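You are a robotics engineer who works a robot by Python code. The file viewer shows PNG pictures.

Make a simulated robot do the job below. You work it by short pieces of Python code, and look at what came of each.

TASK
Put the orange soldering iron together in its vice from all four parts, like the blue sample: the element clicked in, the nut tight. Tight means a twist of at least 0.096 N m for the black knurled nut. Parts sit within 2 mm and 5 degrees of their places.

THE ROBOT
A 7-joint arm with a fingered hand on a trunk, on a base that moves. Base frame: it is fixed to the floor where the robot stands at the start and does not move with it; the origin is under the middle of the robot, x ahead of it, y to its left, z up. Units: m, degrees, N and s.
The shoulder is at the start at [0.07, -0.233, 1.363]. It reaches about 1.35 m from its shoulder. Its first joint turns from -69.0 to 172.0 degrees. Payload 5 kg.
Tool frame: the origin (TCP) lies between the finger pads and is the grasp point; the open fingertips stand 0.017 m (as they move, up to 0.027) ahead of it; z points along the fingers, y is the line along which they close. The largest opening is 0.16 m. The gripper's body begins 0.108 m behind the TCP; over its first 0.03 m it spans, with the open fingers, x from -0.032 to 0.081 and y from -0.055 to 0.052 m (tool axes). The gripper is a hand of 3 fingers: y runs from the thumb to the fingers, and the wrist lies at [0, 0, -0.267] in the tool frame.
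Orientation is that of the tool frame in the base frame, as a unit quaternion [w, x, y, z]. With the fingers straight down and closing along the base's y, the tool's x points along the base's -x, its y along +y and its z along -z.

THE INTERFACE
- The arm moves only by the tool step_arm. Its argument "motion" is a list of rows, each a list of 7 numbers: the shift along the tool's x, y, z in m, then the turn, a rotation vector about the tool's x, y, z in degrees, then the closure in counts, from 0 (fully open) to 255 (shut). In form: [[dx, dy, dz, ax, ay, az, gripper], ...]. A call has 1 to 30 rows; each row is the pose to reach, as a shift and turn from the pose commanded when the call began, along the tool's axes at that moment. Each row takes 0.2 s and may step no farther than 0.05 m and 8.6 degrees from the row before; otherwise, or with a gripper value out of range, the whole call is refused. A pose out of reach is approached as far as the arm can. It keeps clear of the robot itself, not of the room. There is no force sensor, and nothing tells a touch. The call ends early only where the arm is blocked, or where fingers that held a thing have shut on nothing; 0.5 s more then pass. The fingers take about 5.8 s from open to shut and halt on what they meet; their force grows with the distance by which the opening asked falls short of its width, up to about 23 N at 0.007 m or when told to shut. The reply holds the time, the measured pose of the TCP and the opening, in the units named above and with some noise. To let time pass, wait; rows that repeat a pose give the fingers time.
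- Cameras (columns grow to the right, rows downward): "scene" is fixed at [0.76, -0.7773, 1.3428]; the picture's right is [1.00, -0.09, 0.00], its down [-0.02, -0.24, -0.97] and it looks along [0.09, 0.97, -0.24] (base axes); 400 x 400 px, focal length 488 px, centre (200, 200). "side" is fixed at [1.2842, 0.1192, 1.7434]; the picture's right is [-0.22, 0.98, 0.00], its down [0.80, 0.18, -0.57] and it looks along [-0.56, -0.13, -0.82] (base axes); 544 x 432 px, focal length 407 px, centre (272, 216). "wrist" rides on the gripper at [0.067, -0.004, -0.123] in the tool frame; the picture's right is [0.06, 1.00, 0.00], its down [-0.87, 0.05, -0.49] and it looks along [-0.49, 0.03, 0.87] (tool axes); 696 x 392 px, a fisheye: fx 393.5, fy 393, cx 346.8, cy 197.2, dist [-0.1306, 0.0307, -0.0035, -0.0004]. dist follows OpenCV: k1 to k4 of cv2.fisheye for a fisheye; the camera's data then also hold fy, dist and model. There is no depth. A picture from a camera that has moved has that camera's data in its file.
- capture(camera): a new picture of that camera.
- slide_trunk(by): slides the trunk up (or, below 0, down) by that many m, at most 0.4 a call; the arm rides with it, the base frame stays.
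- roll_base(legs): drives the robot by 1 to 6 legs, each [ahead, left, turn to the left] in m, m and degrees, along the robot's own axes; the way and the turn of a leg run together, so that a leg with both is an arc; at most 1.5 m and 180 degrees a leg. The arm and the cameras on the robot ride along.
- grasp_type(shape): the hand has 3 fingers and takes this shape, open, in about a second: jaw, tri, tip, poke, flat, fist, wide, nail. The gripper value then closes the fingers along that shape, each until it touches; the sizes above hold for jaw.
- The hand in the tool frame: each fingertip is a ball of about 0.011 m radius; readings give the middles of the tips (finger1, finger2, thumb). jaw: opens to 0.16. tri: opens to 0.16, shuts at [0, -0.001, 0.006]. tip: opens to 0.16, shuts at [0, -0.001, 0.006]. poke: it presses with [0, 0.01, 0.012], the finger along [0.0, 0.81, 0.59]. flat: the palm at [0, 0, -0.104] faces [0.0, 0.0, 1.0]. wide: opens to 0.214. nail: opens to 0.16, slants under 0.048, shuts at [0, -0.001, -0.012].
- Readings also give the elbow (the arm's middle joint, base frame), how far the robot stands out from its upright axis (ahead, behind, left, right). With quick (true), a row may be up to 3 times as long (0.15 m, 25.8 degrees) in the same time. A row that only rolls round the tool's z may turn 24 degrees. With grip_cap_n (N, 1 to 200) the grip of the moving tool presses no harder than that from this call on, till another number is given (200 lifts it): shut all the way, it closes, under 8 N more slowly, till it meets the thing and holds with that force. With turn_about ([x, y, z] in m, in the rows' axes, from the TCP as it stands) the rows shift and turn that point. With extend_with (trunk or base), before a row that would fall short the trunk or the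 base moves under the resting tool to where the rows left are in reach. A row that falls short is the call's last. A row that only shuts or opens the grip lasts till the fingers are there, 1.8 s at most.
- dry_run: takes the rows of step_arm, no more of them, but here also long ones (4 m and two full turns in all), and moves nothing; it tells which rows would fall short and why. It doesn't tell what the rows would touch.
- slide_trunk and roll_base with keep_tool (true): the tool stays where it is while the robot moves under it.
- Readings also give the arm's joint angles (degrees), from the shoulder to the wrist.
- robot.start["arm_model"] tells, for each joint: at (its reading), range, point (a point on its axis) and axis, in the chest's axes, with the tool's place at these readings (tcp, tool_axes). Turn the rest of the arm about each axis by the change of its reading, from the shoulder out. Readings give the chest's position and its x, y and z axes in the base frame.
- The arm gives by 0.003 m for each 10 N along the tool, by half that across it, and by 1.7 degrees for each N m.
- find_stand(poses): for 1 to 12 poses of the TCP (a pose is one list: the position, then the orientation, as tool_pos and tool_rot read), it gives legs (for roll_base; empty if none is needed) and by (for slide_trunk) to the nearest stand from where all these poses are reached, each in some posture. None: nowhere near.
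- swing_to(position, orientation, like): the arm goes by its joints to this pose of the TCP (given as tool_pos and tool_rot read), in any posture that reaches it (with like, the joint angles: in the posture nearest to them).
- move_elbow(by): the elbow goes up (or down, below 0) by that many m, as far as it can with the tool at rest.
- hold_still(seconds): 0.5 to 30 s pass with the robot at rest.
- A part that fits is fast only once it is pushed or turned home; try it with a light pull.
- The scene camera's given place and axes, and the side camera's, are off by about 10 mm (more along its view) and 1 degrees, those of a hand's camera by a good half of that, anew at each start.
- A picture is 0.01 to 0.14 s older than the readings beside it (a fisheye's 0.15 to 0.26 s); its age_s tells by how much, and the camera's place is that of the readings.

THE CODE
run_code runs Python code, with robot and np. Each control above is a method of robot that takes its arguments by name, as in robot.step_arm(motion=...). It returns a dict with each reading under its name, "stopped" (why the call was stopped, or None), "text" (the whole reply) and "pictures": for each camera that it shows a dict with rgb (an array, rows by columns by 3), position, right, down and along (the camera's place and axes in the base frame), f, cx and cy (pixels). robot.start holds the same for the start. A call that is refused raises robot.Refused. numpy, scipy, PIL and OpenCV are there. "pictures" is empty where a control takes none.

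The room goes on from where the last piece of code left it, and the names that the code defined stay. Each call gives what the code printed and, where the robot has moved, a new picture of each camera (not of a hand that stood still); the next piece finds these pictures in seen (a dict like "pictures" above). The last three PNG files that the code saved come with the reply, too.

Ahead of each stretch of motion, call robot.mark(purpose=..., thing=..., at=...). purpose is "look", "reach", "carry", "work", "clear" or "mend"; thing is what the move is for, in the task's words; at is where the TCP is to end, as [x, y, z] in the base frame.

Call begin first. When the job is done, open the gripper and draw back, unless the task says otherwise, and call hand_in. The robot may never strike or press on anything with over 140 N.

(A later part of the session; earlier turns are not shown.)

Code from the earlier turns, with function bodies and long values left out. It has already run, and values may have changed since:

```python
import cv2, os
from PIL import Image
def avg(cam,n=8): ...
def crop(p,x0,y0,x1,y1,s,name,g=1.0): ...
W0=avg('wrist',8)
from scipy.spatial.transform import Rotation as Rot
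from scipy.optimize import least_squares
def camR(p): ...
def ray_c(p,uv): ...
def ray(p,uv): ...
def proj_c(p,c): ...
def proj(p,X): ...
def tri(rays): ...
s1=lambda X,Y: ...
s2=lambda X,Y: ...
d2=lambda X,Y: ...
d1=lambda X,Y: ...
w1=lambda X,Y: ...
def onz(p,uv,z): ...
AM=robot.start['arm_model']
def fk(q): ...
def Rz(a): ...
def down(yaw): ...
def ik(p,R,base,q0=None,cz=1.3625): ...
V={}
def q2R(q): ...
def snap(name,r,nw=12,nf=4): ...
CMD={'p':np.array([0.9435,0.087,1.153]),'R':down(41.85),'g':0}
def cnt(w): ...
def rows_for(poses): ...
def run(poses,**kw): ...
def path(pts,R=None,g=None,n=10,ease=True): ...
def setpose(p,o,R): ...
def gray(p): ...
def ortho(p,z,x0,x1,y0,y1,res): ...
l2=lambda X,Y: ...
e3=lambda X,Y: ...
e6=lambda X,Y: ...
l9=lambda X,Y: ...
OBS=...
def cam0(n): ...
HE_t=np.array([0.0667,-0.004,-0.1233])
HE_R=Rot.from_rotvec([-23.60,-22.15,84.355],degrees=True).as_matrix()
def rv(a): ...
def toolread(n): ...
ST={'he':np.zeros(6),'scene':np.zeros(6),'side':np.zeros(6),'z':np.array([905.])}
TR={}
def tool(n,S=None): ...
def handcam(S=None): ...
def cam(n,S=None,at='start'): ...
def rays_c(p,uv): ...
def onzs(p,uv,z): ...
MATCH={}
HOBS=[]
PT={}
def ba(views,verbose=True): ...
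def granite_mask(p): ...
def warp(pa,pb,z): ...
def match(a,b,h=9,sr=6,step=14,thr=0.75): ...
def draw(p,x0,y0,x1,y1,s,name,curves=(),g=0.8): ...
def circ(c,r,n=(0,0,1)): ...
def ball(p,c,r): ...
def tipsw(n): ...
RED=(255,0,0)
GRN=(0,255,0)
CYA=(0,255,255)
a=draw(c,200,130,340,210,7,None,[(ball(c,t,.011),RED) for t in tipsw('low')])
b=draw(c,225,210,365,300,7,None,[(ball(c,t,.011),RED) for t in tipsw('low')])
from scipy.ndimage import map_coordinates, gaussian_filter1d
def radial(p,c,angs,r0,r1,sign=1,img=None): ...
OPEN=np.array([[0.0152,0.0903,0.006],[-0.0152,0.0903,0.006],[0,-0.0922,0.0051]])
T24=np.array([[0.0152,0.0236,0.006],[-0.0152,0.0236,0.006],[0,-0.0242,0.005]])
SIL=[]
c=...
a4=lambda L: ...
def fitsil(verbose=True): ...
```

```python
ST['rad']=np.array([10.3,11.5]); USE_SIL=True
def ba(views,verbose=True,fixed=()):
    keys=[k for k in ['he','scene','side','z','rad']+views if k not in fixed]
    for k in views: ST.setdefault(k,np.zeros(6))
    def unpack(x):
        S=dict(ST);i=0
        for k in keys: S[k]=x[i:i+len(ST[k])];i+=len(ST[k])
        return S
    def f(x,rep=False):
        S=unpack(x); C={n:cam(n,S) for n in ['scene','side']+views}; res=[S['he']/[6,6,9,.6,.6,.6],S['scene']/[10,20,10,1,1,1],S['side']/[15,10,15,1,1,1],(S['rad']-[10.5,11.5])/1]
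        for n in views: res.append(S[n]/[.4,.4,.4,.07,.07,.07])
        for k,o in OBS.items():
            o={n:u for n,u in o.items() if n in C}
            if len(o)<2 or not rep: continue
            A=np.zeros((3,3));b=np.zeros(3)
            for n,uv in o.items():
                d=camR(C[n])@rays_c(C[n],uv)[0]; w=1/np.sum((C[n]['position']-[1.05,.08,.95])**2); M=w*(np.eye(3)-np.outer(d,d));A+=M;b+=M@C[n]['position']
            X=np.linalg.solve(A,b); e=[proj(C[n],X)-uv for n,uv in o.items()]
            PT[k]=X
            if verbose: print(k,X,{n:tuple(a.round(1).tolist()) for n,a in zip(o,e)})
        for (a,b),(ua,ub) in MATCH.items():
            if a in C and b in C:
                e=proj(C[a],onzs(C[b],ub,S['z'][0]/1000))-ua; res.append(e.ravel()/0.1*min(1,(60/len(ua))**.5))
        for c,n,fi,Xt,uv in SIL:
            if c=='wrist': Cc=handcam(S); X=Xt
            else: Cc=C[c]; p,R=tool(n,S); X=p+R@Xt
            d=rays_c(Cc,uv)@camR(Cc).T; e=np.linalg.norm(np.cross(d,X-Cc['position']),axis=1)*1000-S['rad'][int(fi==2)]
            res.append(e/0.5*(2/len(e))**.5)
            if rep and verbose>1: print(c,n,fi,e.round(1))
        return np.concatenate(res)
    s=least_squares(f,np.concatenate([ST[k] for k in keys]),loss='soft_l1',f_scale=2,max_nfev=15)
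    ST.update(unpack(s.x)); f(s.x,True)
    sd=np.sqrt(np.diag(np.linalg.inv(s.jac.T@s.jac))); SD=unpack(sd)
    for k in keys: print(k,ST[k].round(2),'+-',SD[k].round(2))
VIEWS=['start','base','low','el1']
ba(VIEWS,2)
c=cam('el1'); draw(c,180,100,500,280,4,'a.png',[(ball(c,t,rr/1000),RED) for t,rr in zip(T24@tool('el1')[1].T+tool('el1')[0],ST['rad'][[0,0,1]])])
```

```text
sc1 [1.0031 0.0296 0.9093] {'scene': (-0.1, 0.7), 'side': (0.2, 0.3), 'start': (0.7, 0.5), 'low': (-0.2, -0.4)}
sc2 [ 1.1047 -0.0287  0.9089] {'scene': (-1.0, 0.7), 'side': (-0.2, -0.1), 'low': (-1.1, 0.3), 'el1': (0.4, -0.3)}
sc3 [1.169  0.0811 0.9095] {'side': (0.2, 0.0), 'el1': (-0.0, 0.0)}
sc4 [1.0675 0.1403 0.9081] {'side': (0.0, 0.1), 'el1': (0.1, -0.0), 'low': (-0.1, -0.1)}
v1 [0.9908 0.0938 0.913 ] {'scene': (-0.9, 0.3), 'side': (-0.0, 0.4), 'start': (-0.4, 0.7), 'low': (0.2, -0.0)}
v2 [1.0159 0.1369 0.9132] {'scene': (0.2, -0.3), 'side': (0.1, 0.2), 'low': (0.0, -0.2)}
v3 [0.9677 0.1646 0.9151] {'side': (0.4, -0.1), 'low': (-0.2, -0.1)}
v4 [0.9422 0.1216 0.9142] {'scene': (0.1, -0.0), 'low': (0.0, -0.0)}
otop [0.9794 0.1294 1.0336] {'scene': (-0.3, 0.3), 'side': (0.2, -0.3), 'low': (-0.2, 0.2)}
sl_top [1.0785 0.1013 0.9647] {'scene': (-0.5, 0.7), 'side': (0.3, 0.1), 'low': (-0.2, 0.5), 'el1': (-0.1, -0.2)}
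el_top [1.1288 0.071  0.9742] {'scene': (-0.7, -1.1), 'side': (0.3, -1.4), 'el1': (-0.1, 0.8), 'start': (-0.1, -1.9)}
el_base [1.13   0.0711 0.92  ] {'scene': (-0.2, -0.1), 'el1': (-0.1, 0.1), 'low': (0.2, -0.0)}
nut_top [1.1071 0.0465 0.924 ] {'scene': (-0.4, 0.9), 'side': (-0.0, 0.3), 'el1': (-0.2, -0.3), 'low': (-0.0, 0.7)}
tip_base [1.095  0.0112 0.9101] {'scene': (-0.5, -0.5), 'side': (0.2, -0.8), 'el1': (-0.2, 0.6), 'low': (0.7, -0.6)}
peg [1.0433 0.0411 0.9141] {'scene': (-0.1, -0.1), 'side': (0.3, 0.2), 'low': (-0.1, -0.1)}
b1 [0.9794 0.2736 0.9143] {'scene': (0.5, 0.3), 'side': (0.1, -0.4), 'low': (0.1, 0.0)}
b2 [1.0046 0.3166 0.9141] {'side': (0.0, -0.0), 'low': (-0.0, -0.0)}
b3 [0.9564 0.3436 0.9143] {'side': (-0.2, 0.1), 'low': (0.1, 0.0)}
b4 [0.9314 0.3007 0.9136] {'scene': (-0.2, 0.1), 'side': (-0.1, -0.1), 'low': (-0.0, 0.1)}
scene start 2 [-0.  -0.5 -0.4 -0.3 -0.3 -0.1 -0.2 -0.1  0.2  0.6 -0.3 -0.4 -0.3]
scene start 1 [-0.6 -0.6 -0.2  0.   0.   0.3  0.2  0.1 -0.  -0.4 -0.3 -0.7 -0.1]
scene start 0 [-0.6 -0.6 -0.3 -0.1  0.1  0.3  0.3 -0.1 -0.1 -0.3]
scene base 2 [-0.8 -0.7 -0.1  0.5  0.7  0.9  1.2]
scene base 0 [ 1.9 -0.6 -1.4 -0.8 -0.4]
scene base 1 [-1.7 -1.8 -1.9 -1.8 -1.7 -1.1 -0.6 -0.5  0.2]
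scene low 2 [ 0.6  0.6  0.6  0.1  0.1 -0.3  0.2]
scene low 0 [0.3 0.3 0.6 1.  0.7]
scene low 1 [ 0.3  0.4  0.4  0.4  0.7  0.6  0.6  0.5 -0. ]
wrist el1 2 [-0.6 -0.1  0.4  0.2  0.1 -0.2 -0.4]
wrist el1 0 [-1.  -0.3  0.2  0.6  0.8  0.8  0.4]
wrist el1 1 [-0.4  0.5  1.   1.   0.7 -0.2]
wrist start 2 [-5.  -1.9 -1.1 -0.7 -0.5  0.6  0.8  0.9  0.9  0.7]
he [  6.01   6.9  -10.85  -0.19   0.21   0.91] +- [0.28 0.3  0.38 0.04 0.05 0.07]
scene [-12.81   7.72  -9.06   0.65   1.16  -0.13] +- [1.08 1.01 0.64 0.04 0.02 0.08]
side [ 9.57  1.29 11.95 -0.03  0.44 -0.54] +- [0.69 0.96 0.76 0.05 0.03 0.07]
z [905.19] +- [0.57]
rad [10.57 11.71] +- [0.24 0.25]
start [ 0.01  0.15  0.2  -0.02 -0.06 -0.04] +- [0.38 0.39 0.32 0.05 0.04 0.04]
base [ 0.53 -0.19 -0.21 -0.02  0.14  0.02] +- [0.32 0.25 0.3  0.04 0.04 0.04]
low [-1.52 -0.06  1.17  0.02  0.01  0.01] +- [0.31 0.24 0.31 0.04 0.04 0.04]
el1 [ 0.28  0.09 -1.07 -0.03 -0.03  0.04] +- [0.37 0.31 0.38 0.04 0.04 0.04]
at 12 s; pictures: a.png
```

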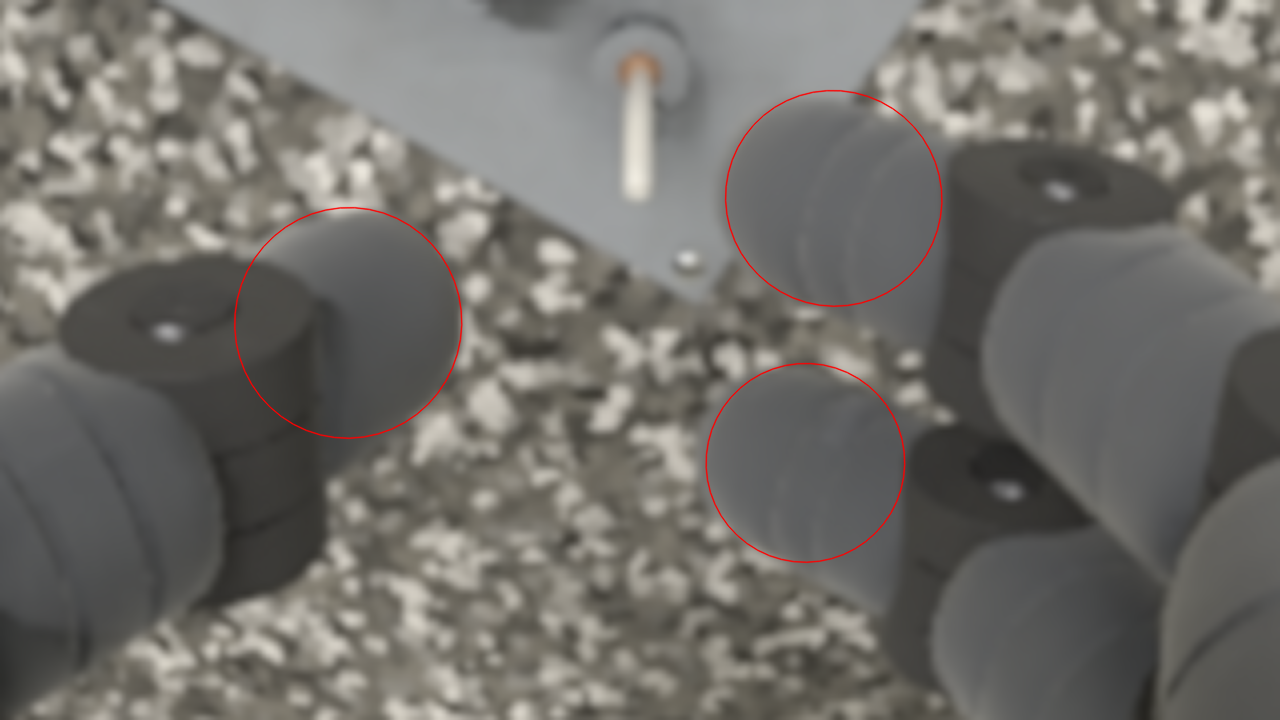

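```python
def side(az,tilt):
    d=np.array([np.cos(np.radians(az)),np.sin(np.radians(az)),0]); t=np.radians(tilt); Z=np.array([0,0,1.])
    z=np.cos(t)*d-np.sin(t)*Z; x=np.cos(t)*Z+np.sin(t)*d; return np.array([x,np.cross(z,x),z]).T
BASE=(0.364,-0.189,41.9); qn=V['el1']['r']['joint angles']
for az in (90,105,120,135):
  for tl in (12,):
    print(az,tl,ik((1.13,.071,.953),side(az,tl),BASE,qn,1.231),ik((.979,.129,1.085),side(az,tl),BASE,qn,1.231))
    R=side(az,tl)
    print(robot.dry_run(motion=rows_for([((1.145,.045,.96),R,200),((1.13,.071,.953),R,200),((1.13,.071,1.09),R,200),((.979,.129,1.09),R,200)]))['text'])
# the counter's far end and the wall
print(onz(cam('low'),(17,155),.905),onz(cam('base'),(58,123),.905),onz(cam('base'),(160,308),.905),onz(cam('start'),(324,200),0),onz(cam('start'),(180,129),0))
c=cam('scene',at='low'); draw(c,205,0,345,200,5,'a.png',[],0.6)
c=cam('scene',at='el1'); p,R=tool('el1'); draw(c,300,40,400,270,4.5,'b.png',[(circ(p+R@[0,0,-z],.04),RED) for z in (.11,.167,.22,.267)],0.6)
```

```text
90 12 (array([-66., 102.,  33., 118.,  18.,  11., 167.]), np.float64(0.0)) (array([-66., 101.,  49., 138.,   5.,  -9., 172.]), np.float64(3.34))
would fall short: row 3, 4 (row 3: joint 1, 7 at its end (1 is at the shoulder); short by 0.012 m and 0.0 degrees; another posture of the arm reaches the last pose; with extend_with the robot looks for a place from which the rows are in reach)
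fingertips at the last pose, as now bent (base frame): [[1.001, 0.138, 1.104], [1.001, 0.132, 1.075], [0.954, 0.134, 1.09]]
105 12 (array([-66., 106.,  32., 109.,  18.,  30., 168.]), np.float64(0.0)) (array([-62., 103.,  47., 130.,   3.,  12., 172.]), np.float64(0.0))
every row is in reach
fingertips at the last pose, as now bent (base frame): [[0.998, 0.144, 1.104], [1.0, 0.138, 1.075], [0.954, 0.128, 1.09]]
120 12 (array([-66., 114.,  28., 100.,  27.,  48., 172.]), np.float64(0.01)) (array([-66., 106.,  51., 122.,   1.,  32., 170.]), np.float64(0.0))
every row is in reach
fingertips at the last pose, as now bent (base frame): [[0.993, 0.148, 1.104], [0.997, 0.143, 1.075], [0.955, 0.121, 1.09]]
135 12 (array([-66., 120.,  27.,  93.,  30.,  61., 172.]), np.float64(14.51)) (array([-66., 113.,  50., 113.,   3.,  49., 168.]), np.float64(0.0))
would fall short: row 1, 2 (row 1: joint 1, 7 at its end (1 is at the shoulder); short by 0.003 m and 3.0 degrees; another posture of the arm reaches the last pose; with extend_with the robot looks for a place from which the rows are in reach)
fingertips at the last pose, as now bent (base frame): [[0.988, 0.152, 1.104], [0.992, 0.147, 1.075], [0.958, 0.116, 1.09]]
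[ 1.3511 -0.2339  0.905 ] [ 1.347  -0.2337  0.905 ] [1.564 0.157 0.905] [ 1.369  -0.2188  0.    ] [ 1.058  -0.8291  0.    ]
at 12 s; pictures: scene, wrist, side, a.png, b.png
```

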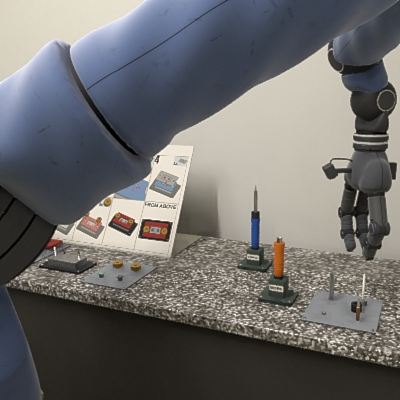

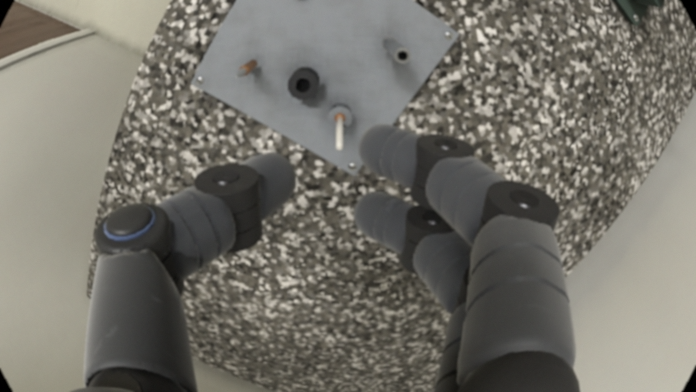

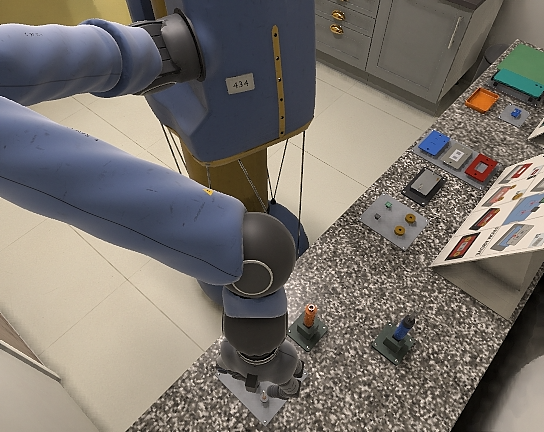

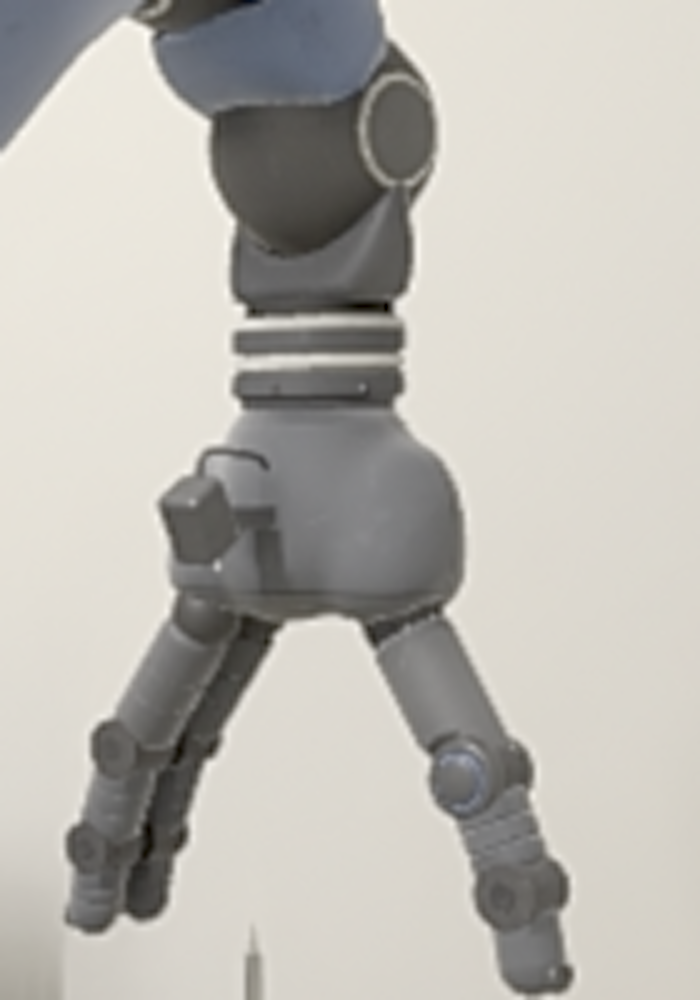

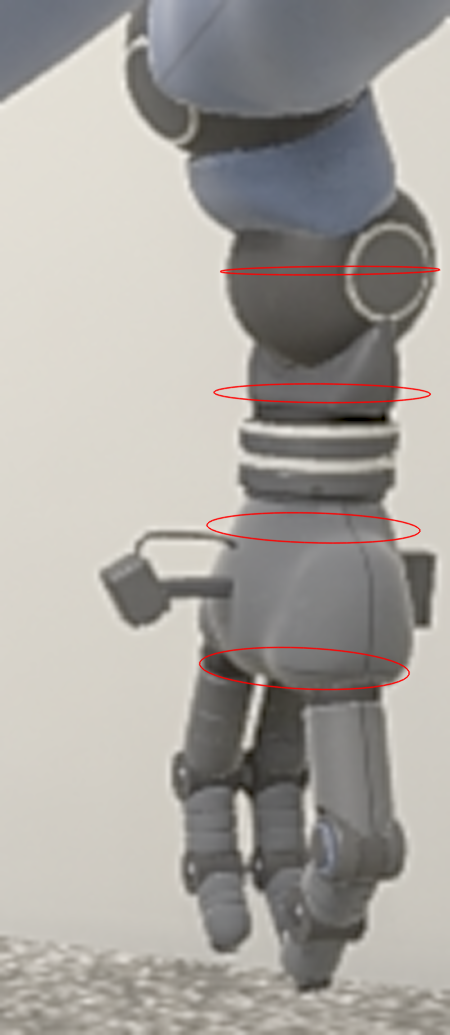

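```python
def jpts(q,base,cz):
    T=np.eye(4);o=[]
    for a,a0,pt,ax in zip(q,AM['at'],AM['point'],AM['axis']):
        o.append(T[:3,:3]@pt+T[:3,3])
        ax=np.array(ax)/np.linalg.norm(ax); R=Rot.from_rotvec(ax*np.radians(a-a0)).as_matrix()
        M=np.eye(4);M[:3,:3]=R;M[:3,3]=pt-R@pt;T=T@M
    return np.array(o)@Rz(base[2]).T+[base[0],base[1],cz]
for cz in (1.231,1.10):
  for az in (45,60,75,105):
    for p in [(1.13,.071,.953),(.979,.129,1.085),(.979,.129,1.165)]:
        q,e=ik(p,side(az,12),BASE,qn,cz); J=jpts(q,BASE,cz)
        print(cz,az,q,e,'elbow',J[3].round(2),'t',(J[3:6]@[.868,-.497,0]).round(2))
for az in (50,60,70):
    R=side(az,12)
    print(robot.dry_run(motion=rows_for([((1.13,.071,1.0),R,200),((1.13,.071,.953),R,200),((1.13,.071,1.09),R,200),((.979,.129,1.09),R,200)]))['text'])
```

```text
1.231 45 [-66. 139.   2. 134.  84. -57. 157.] 2.3 elbow [ 1.11 -0.32  1.37] t [1.12 0.94 0.88]
1.231 45 [-66. 132.  39. 144.  39. -82. 172.] 48.61 elbow [ 1.11 -0.37  1.37] t [1.14 0.81 0.73]
1.231 45 [-66. 139.  43. 144.  84. -92. 129.] 58.26 elbow [ 1.11 -0.3   1.39] t [1.11 0.76 0.71]
1.231 60 [-66. 111.  22. 131.  40. -32. 163.] 0.01 elbow [ 1.07 -0.56  1.29] t [1.21 0.99 0.94]
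1.231 60 [-66. 115.  40. 144.  26. -51. 171.] 31.63 elbow [ 1.08 -0.52  1.31] t [1.2  0.89 0.81]
1.231 60 [-43. 132.  12. 144.  48. -50. 172.] 43.27 elbow [ 1.05 -0.43  1.49] t [1.13 0.89 0.82]
1.231 75 [-66. 103.  30. 125.  24. -10. 166.] 0.0 elbow [ 1.04 -0.62  1.26] t [1.21 1.05 1.01]
1.231 75 [-42. 127.   5. 144.  42. -33. 172.] 0.66 elbow [ 1.05 -0.48  1.46] t [1.15 0.92 0.85]
1.231 75 [-36. 147. -11. 144.  68. -30. 172.] 29.84 elbow [ 1.   -0.34  1.59] t [1.04 0.93 0.86]
1.231 105 [-66. 106.  32. 109.  18.  30. 168.] 0.0 elbow [ 1.05 -0.6   1.28] t [1.21 1.16 1.14]
1.231 105 [-62. 103.  47. 130.   3.  12. 172.] 0.0 elbow [ 1.04 -0.62  1.28] t [1.21 1.02 0.97]
1.231 105 [-66.  99.  61. 131.  -4.  13. 172.] 25.92 elbow [ 1.02 -0.65  1.27] t [1.21 1.02 0.97]
1.1 45 [-66. 106.  43. 140.  22. -59. 172.] 6.26 elbow [ 1.05 -0.59  1.15] t [1.21 0.94 0.88]
1.1 45 [ -66.  137.   55.  144.   84. -102.  121.] 51.1 elbow [ 1.1  -0.31  1.26] t [1.12 0.75 0.7 ]
1.1 45 [ -66.  135.   70.  144.   84. -114.  111.] 28.74 elbow [ 1.1  -0.33  1.26] t [1.12 0.73 0.7 ]
1.1 60 [-66.  97.  47. 137.  11. -34. 172.] 11.11 elbow [ 1.01 -0.66  1.12] t [1.2  0.99 0.94]
1.1 60 [-37. 141.   3. 144.  60. -49. 172.] 48.02 elbow [ 1.02 -0.38  1.43] t [1.07 0.9  0.82]
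1.1 60 [-32. 147.  -0. 144.  68. -51. 172.] 78.9 elbow [ 0.98 -0.35  1.48] t [1.02 0.89 0.81]
1.1 75 [-66.  93.  51. 130.   3. -11. 172.] 10.0 elbow [ 0.99 -0.69  1.11] t [1.2  1.06 1.02]
1.1 75 [-33. 147. -11. 144.  68. -29. 172.] 49.42 elbow [ 0.98 -0.36  1.48] t [1.03 0.93 0.86]
1.1 75 [-27. 147. -11. 144.  69. -30. 172.] 80.32 elbow [ 0.95 -0.38  1.5 ] t [1.02 0.93 0.86]
1.1 105 [-60.  99.  46. 114.  -0.  31. 171.] 0.0 elbow [ 1.02 -0.65  1.14] t [1.2  1.15 1.13]
1.1 105 [-66.  99.  66. 131.  -6.  15. 172.] 43.92 elbow [ 1.02 -0.65  1.14] t [1.21 1.02 0.97]
1.1 105 [-66.  99.  74. 129. -10.  18. 172.] 70.78 elbow [ 1.02 -0.65  1.14] t [1.21 1.03 0.99]
would fall short: row 3, 4 (row 3: joint 1, 7 at its end (1 is at the shoulder); short by 0.03 m and 0.0 degrees; the last pose is in reach with the trunk moved by 0.15 m; with extend_with the robot looks for a place from which the rows are in reach)
fingertips at the last pose, as now bent (base frame): [[1.001, 0.121, 1.104], [0.997, 0.116, 1.075], [0.963, 0.148, 1.09]]
would fall short: row 3, 4 (row 3: joint 1, 7 at its end (1 is at the shoulder); short by 0.034 m and 0.0 degrees; the last pose is in reach with the trunk moved by 0.15 m; with extend_with the robot looks for a place from which the rows are in reach)
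fingertips at the last pose, as now bent (base frame): [[1.002, 0.125, 1.104], [0.999, 0.12, 1.075], [0.96, 0.145, 1.09]]
would fall short: row 3, 4 (row 3: joint 1, 7 at its end (1 is at the shoulder); short by 0.035 m and 0.0 degrees; the last pose is in reach with the trunk moved by 0.1 m; with extend_with the robot looks for a place from which the rows are in reach)
fingertips at the last pose, as now bent (base frame): [[1.003, 0.13, 1.104], [1.001, 0.124, 1.075], [0.957, 0.142, 1.09]]
at 12 s; pictures: scene, wrist, side
```

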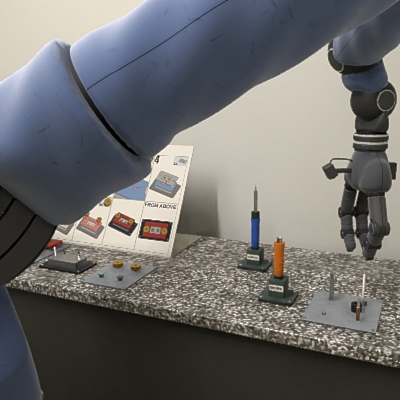

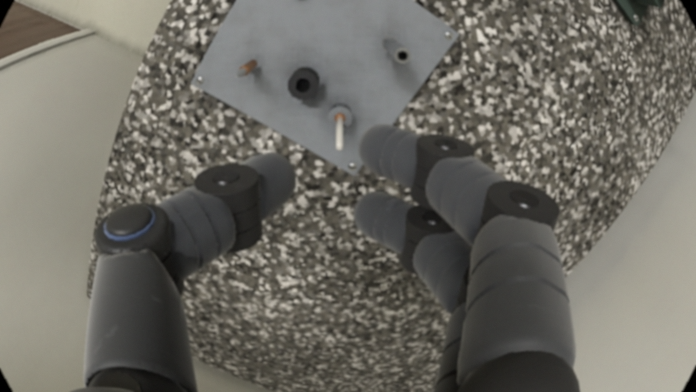

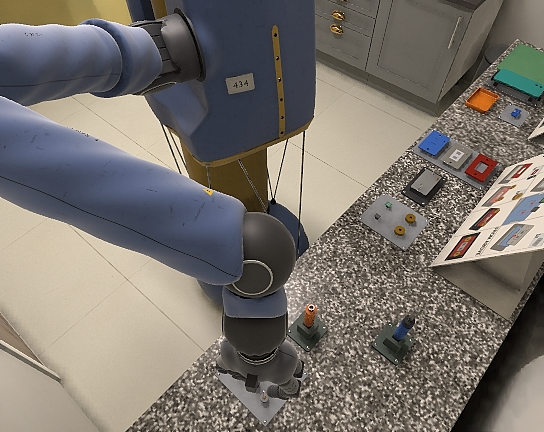

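```python
def cyl(p,a,b,r,col=RED):
    a=np.array(a,float);b=np.array(b,float);n=b-a;s=np.cross(n,a-p['position']);s*=r/np.linalg.norm(s)
    t=np.linspace(0,1,8)[:,None]
    return [(circ(a,r,n),col),(circ(b,r,n),col),(a+s+t*n,col),(a-s+t*n,col)]
def vc(p,xy,z0,z1,r,col=RED): return cyl(p,[*xy,z0],[*xy,z1],r,col)
def around(p,X,hw,hh,s,curves,g=0.8):
    u=proj(p,np.array(X,float)); H,W=p['rgb'].shape[:2]; x0=int(np.clip(u[0]-hw,0,W-2*hw));y0=int(np.clip(u[1]-hh,0,H-2*hh))
    return draw(p,x0,y0,x0+2*hw,y0+2*hh,s,None,curves,g)
def save(im,n): Image.fromarray(im).save(n)
EL=(1.1299,0.0711)
def elm(c): return vc(c,EL,.920,.973,.0019)+vc(c,EL,.917,.920,.0034,GRN)+vc(c,EL,.908,.917,.008,CYA)
cs=[cam('el1'),cam('low'),cam('scene'),cam('side')]
save(np.vstack([np.hstack([around(c,[*EL,.94],16,28,10,cv) for c in cs for cv in [elm(c) if k else []]]) for k in (0,1)]),'a.png')
print(tool('el1'))
```

```text
(array([1.1236, 0.066 , 1.0304]), array([[-1.    , -0.0004, -0.0043],
       [-0.0004,  1.    , -0.0013],
       [ 0.0043, -0.0013, -1.    ]]))
at 12 s; pictures: a.png
```

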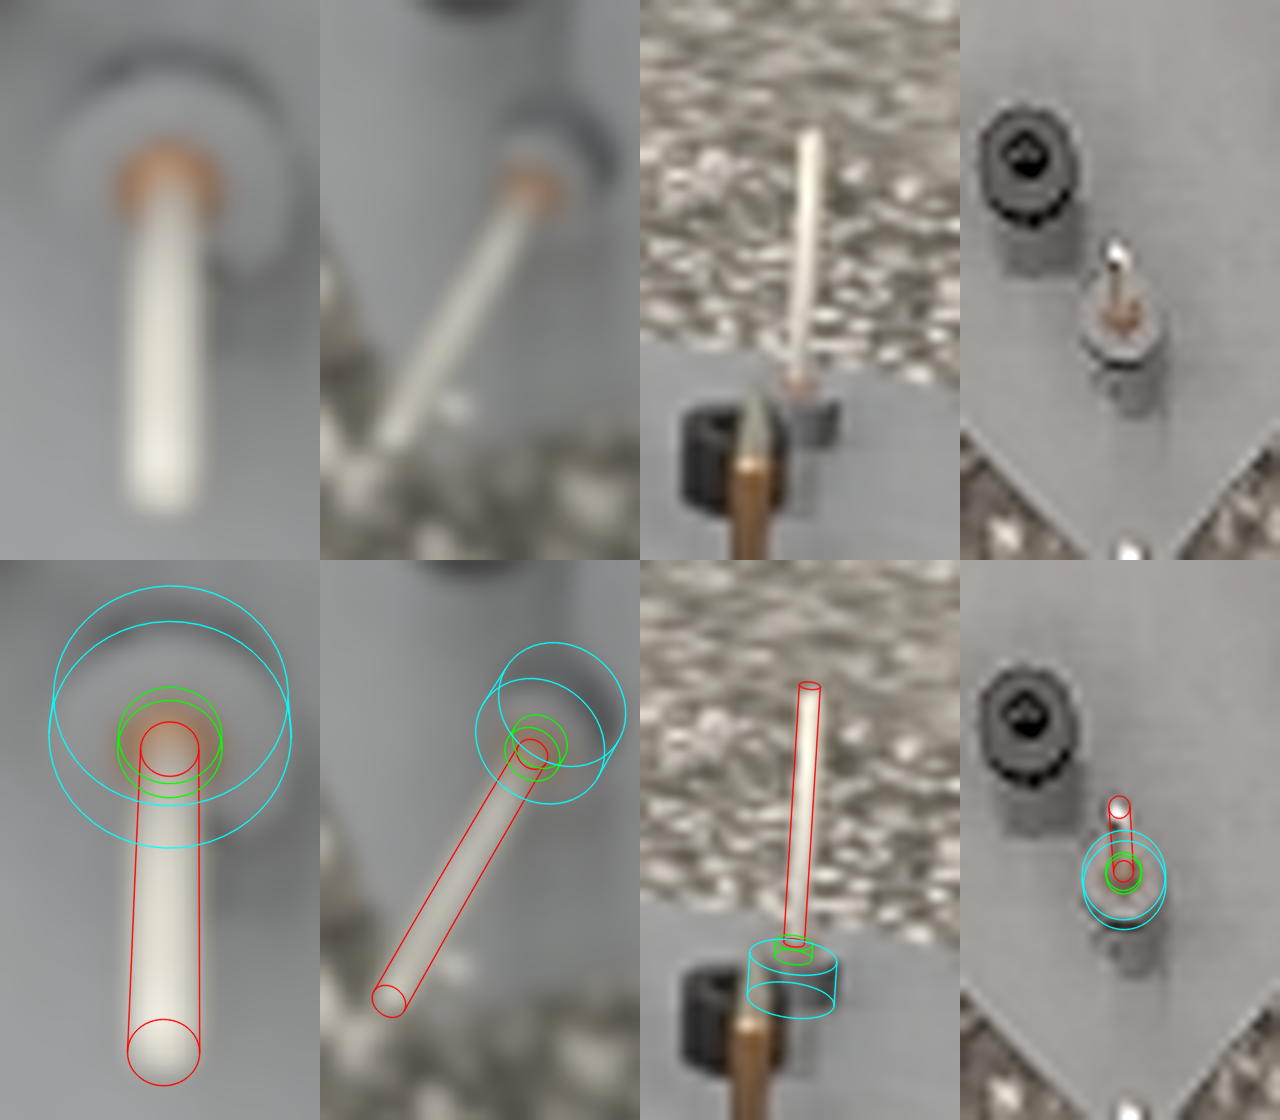

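```python
import io,contextlib
REFS=['low','base','el1']
def locate(n,quiet=False):
    ST[n]=np.zeros(6); TR.pop(n,None)
    for it in range(3):
        with contextlib.redirect_stdout(io.StringIO()):
            for b in REFS:
                MATCH.pop((b,n),None); match(b,n,step=10)
        M=[(cam(b),*MATCH[(b,n)]) for b in REFS if (b,n) in MATCH]
        def f(x):
            S=dict(ST);S[n]=x;C=cam(n,S)
            return np.concatenate([x/[.5,.5,.5,.1,.1,.1]]+[(proj(cb,onzs(C,ub,ST['z'][0]/1000))-ua).ravel()/.15 for cb,ua,ub in M])
        s=least_squares(f,ST[n],loss='soft_l1'); ST[n]=s.x
    p,R=tool(n); V[n].setdefault('cmd',dict(CMD)); c=V[n]['cmd']
    if not quiet: print(n,'N',sum(len(m[1]) for m in M),'res',np.median(np.abs(s.fun[6:])*.15).round(3),'corr',s.x.round(2),'\n true',p.round(5).tolist(),'true-cmd',((p-c['p'])*1000).round(2),Rot.from_matrix(R@c['R'].T).as_rotvec(degrees=True).round(2))
    return p,R
def look(n,r,nw=20):
    snap(n,r,nw); return locate(n)
OFF=np.array([-0.0014,0,0.0004])
tgt=np.array([1.1378,0.0713,0.968])
robot.mark(purpose='reach',thing='element',at=tgt.tolist())
r=run(path([tgt-OFF+[0,0,.045],tgt-OFF+[0,0,.03],tgt-OFF],down(0),cnt(0.014),9))
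look('el2',r)
c=cam('el2'); draw(c,230,60,470,260,5,'a.png',elm(c)+[(ball(c,t,rr/1000),RED) for t,rr in zip(tipsw('el2'),ST['rad'][[0,0,1]])])
```

```text
t 13.8 stopped None cmd [1.1392 0.0713 0.9676] meas [1.138, 0.0722, 0.9673] d(mm) [-1.2  0.9 -0.3] drot [-0.11  0.46  0.11] w 0.0159 
 tips [[0.0146, 0.018, 0.0059], [-0.0152, 0.0184, 0.0055], [-0.0007, -0.0185, 0.0048]] 
 q [-50.6, 140.3, 41.8, 106.4, -62.2, 22.5, 101.5] [-0.623, 0.317]
el2 N 845 res 0.031 corr [-1.11 -0.5   0.95 -0.03 -0.14 -0.05] 
 true [1.13689, 0.0715, 0.9693] true-cmd [-2.31  0.2   1.7 ] [-0.15  0.29  0.02]
at 14 s; pictures: scene, wrist, side, a.png
```

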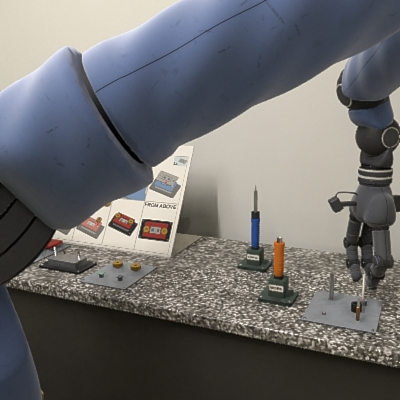

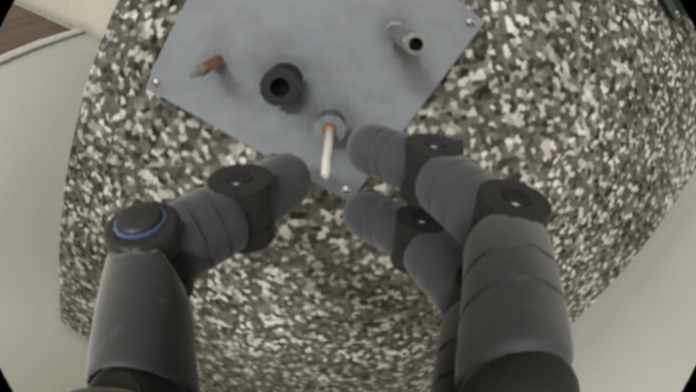

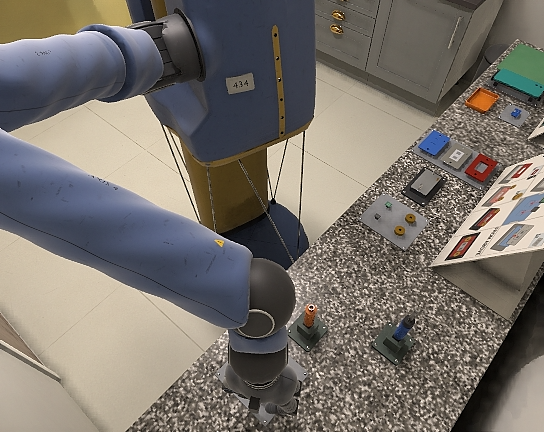

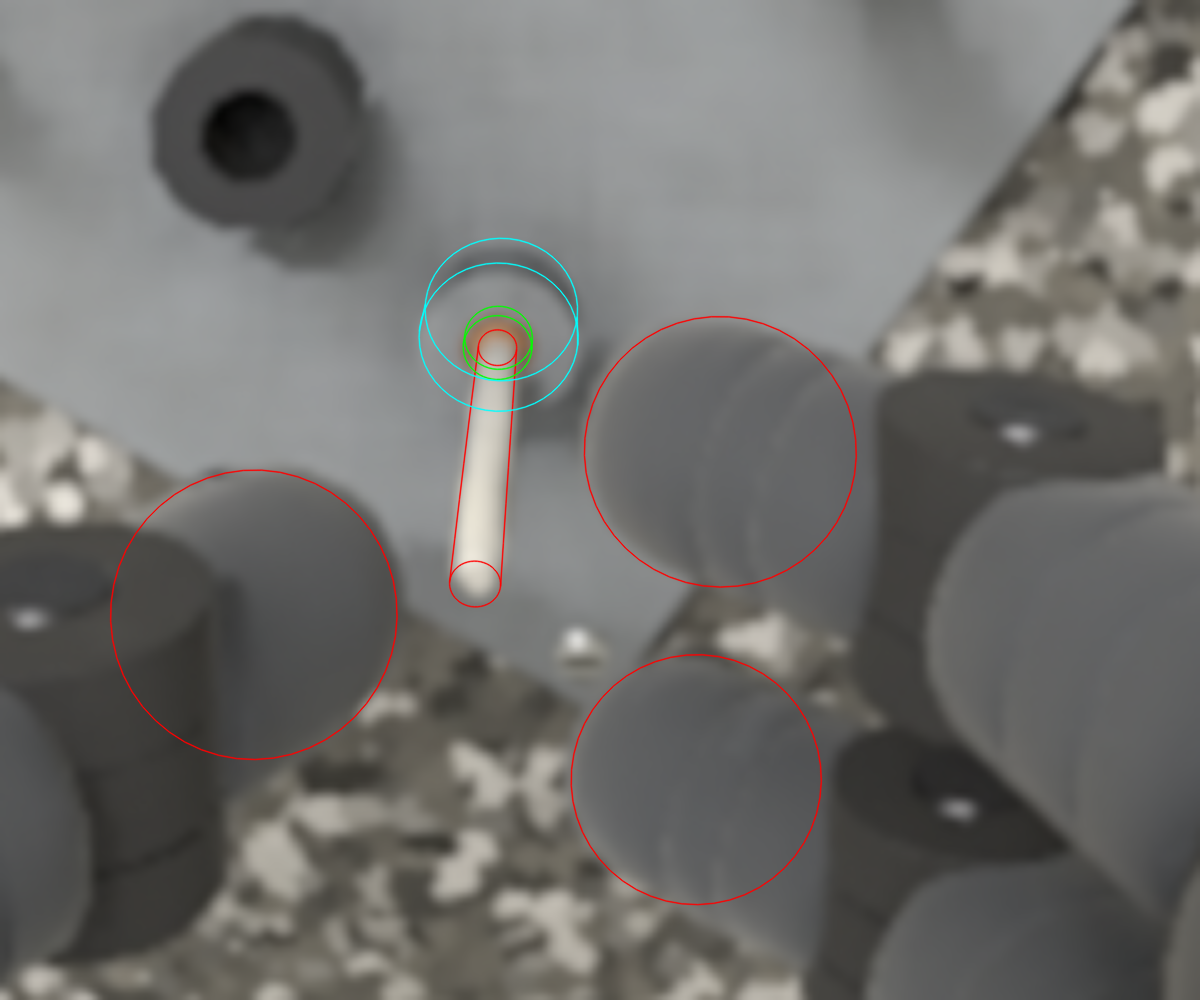

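```python
robot.mark(purpose='reach',thing='element',at=[1.1378,0.0713,0.968])
p1=CMD['p']+[0.0009,-0.0002,-0.001]
r=run([(p1,down(0),cnt(0.010)),(p1,down(0),255)],grip_cap_n=6)
print(r['text'])
look('el3',r)
def balls(c,n): return [(ball(c,t,rr/1000),CYA) for t,rr in zip(tipsw(n),ST['rad'][[0,0,1]])]
c=cam('el3'); draw(c,230,60,470,260,5,'a.png',elm(c)[:8]+balls(c,'el3'))
```

```text
t 15.3 stopped None cmd [1.1401 0.0711 0.9666] meas [1.1387, 0.0735, 0.9666] d(mm) [-1.4  2.4  0. ] drot [0.   0.23 0.11] w 0.0003 
 tips [[0.0156, 0.0079, 0.0067], [-0.0159, 0.0063, 0.0056], [0.0002, -0.0082, 0.0026]] 
 q [-50.6, 140.3, 41.8, 106.3, -62.2, 22.5, 101.4] [-0.623, 0.317]
time_s: 15.3
tool_pos: [1.1387, 0.0735, 0.9666]
tool_rot: [-0.002, -0.001, 1.0, 0.0]
width: 0.0003
shape: tip
fingertips: [[0.0156, 0.0079, 0.0067], [-0.0159, 0.0063, 0.0056], [0.0002, -0.0082, 0.0026]]
joint angles: [-50.6, 140.3, 41.8, 106.3, -62.2, 22.5, 101.4]
elbow: [1.0619, -0.3218, 1.4932]
joints allow a turn about the tool's z of: [70.0, -270.0]
trunk travel left (down, up): [-0.623, 0.317]
robot x, y, heading: [0.3629, -0.192, 41.7]
stands out: [0.818, 0.28, 0.28, 0.68]
chest position: [0.3657, -0.1887, 1.2322]
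chest axes: [[0.7439, 0.6683, -0.0044], [-0.6682, 0.7439, 0.0043], [0.0061, -0.0003, 1.0]]
el3 N 860 res 0.032 corr [-0.74 -0.76  1.46 -0.12 -0.03 -0.05] 
 true [1.13807, 0.07151, 0.96831] true-cmd [-2.03  0.41  1.71] [-0.09  0.26  0.01]
at 15 s; pictures: scene, wrist, side, a.png
```

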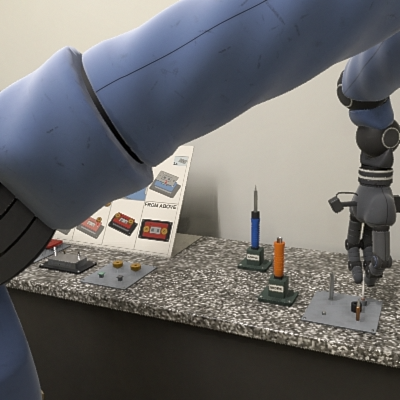

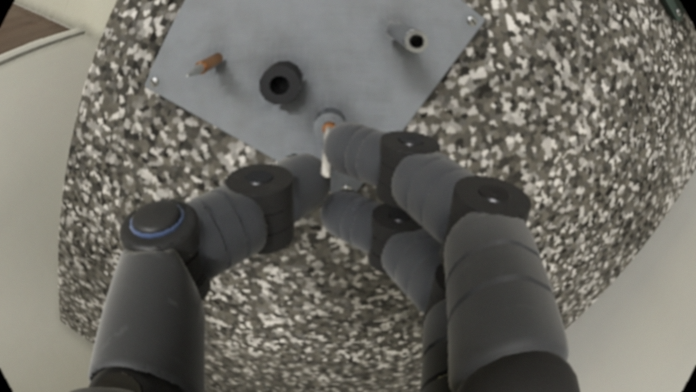

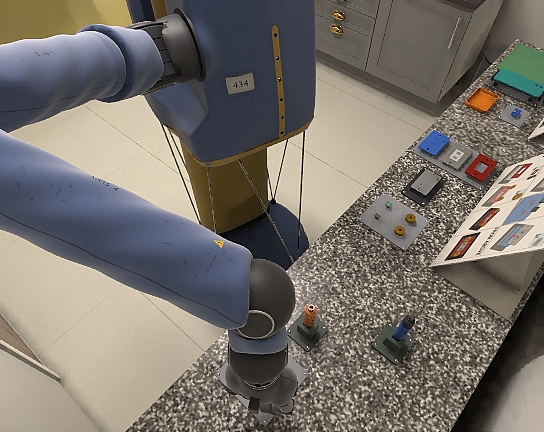

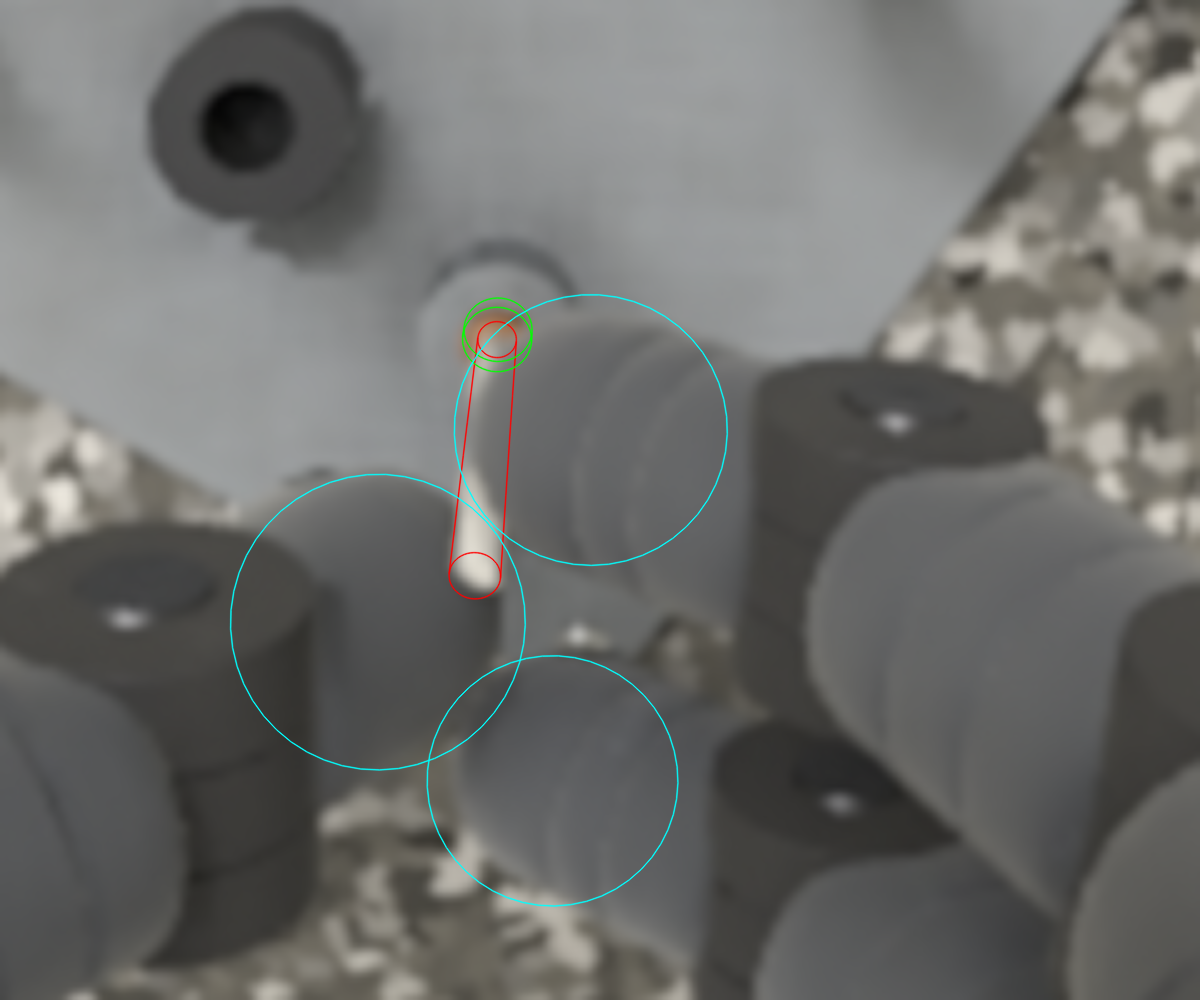

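```python
w=avg('wrist',30); print(w['position'],w['age_s'],V['el3']['wrist']['position'])
print(np.abs(w['rgb']-V['el3']['wrist']['rgb']).mean())
c2,c3=cam('el2'),cam('el3'); c4=dict(c3); c4['rgb']=w['rgb']
save(np.vstack([np.hstack([around(c,[*EL,.93],26,30,8,elm(c) if k else []) for c in (c2,c3,c4)]) for k in (0,1)]),'a.png')
cs=[cam('scene',at=n) for n in ('el1','el2','el3')]
save(np.hstack([around(c,[*EL,.95],20,40,10,[]) for c in cs]),'b.png')
```

```text
[1.073  0.0669 1.0908] 0.205 [1.073  0.0669 1.0908]
0.7814652
at 15 s; pictures: a.png, b.png
```

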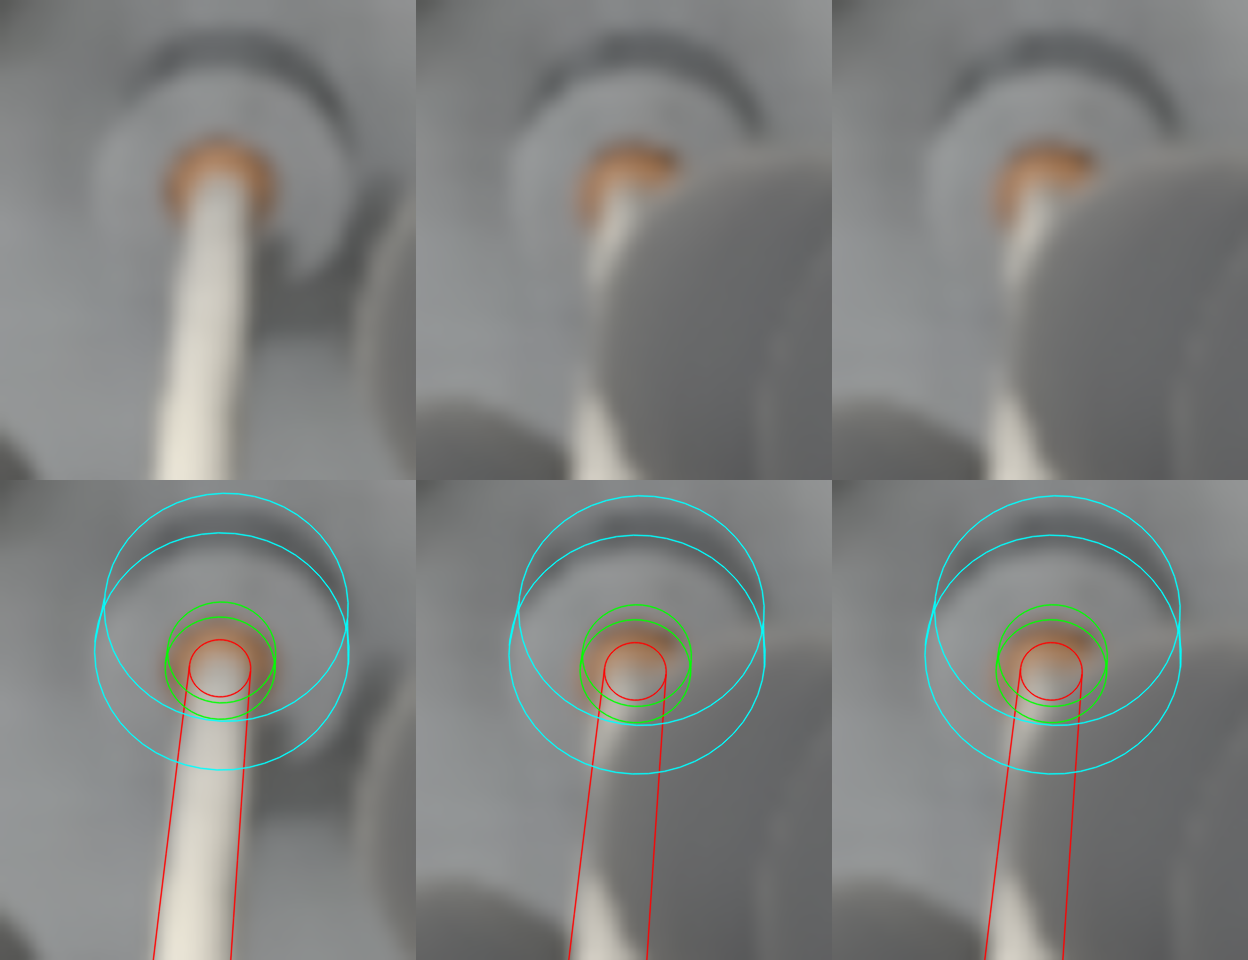

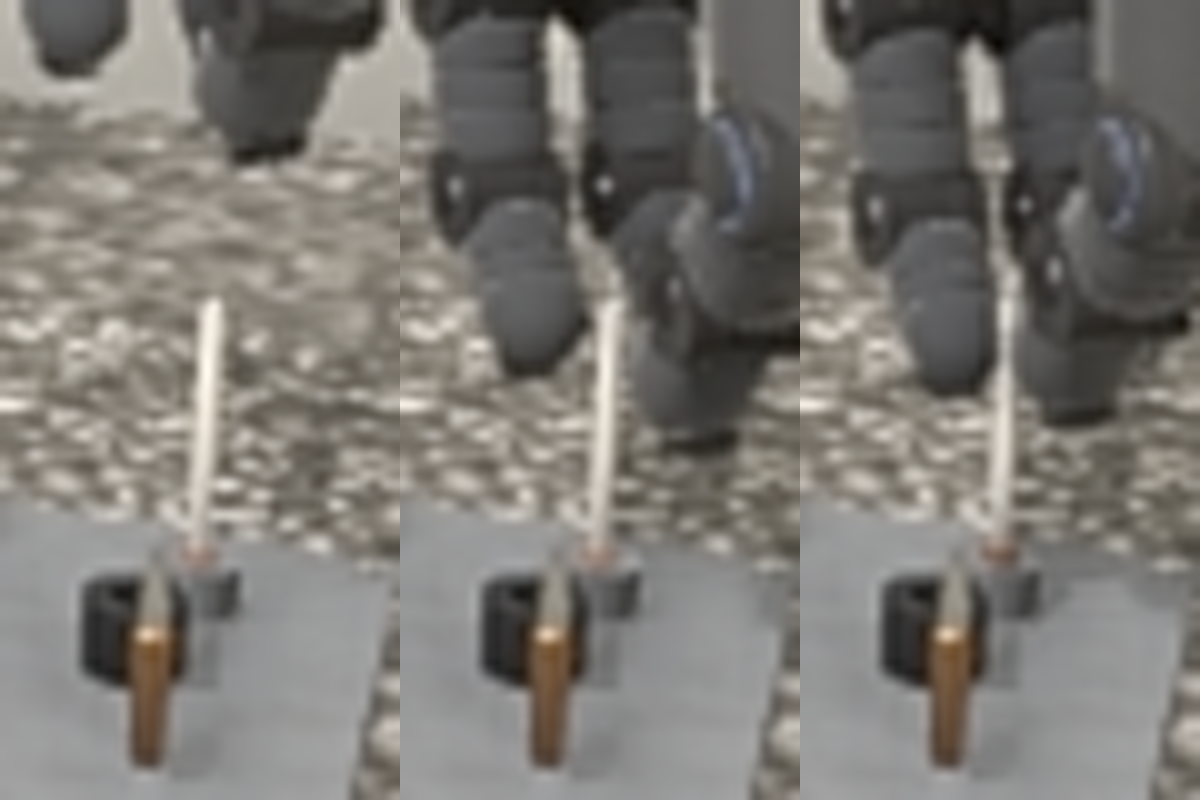

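```python
robot.mark(purpose='carry',thing='element',at=[1.138,0.0715,1.005])
r=run(path([CMD['p']+[0,0,.037]],n=7))
look('el4',r)
c=cam('el4'); draw(c,230,60,470,260,5,'a.png',balls(c,'el4'))
cs=[cam('scene',at=n) for n in ('el3','el4')]
save(np.hstack([around(c,[*EL,.97],25,45,10,[]) for c in cs]),'b.png')
```

```text
t 17.2 stopped None cmd [1.1401 0.0711 1.0036] meas [1.14, 0.0723, 1.0039] d(mm) [-0.1  1.2  0.3] drot [0.   0.23 0.11] w 0.0003 
 tips [[0.0156, 0.0079, 0.0067], [-0.0159, 0.0063, 0.0056], [0.0005, -0.008, 0.0045]] 
 q [-48.3, 140.3, 42.8, 105.9, -64.6, 24.9, 100.6] [-0.623, 0.317]
el4 N 931 res 0.032 corr [-1.88 -0.23  0.74 -0.05 -0.04 -0.04] 
 true [1.1376, 0.07224, 1.00512] true-cmd [-2.5   1.14  1.52] [-0.07  0.22  0.03]
at 17 s; pictures: scene, wrist, side, a.png, b.png
```

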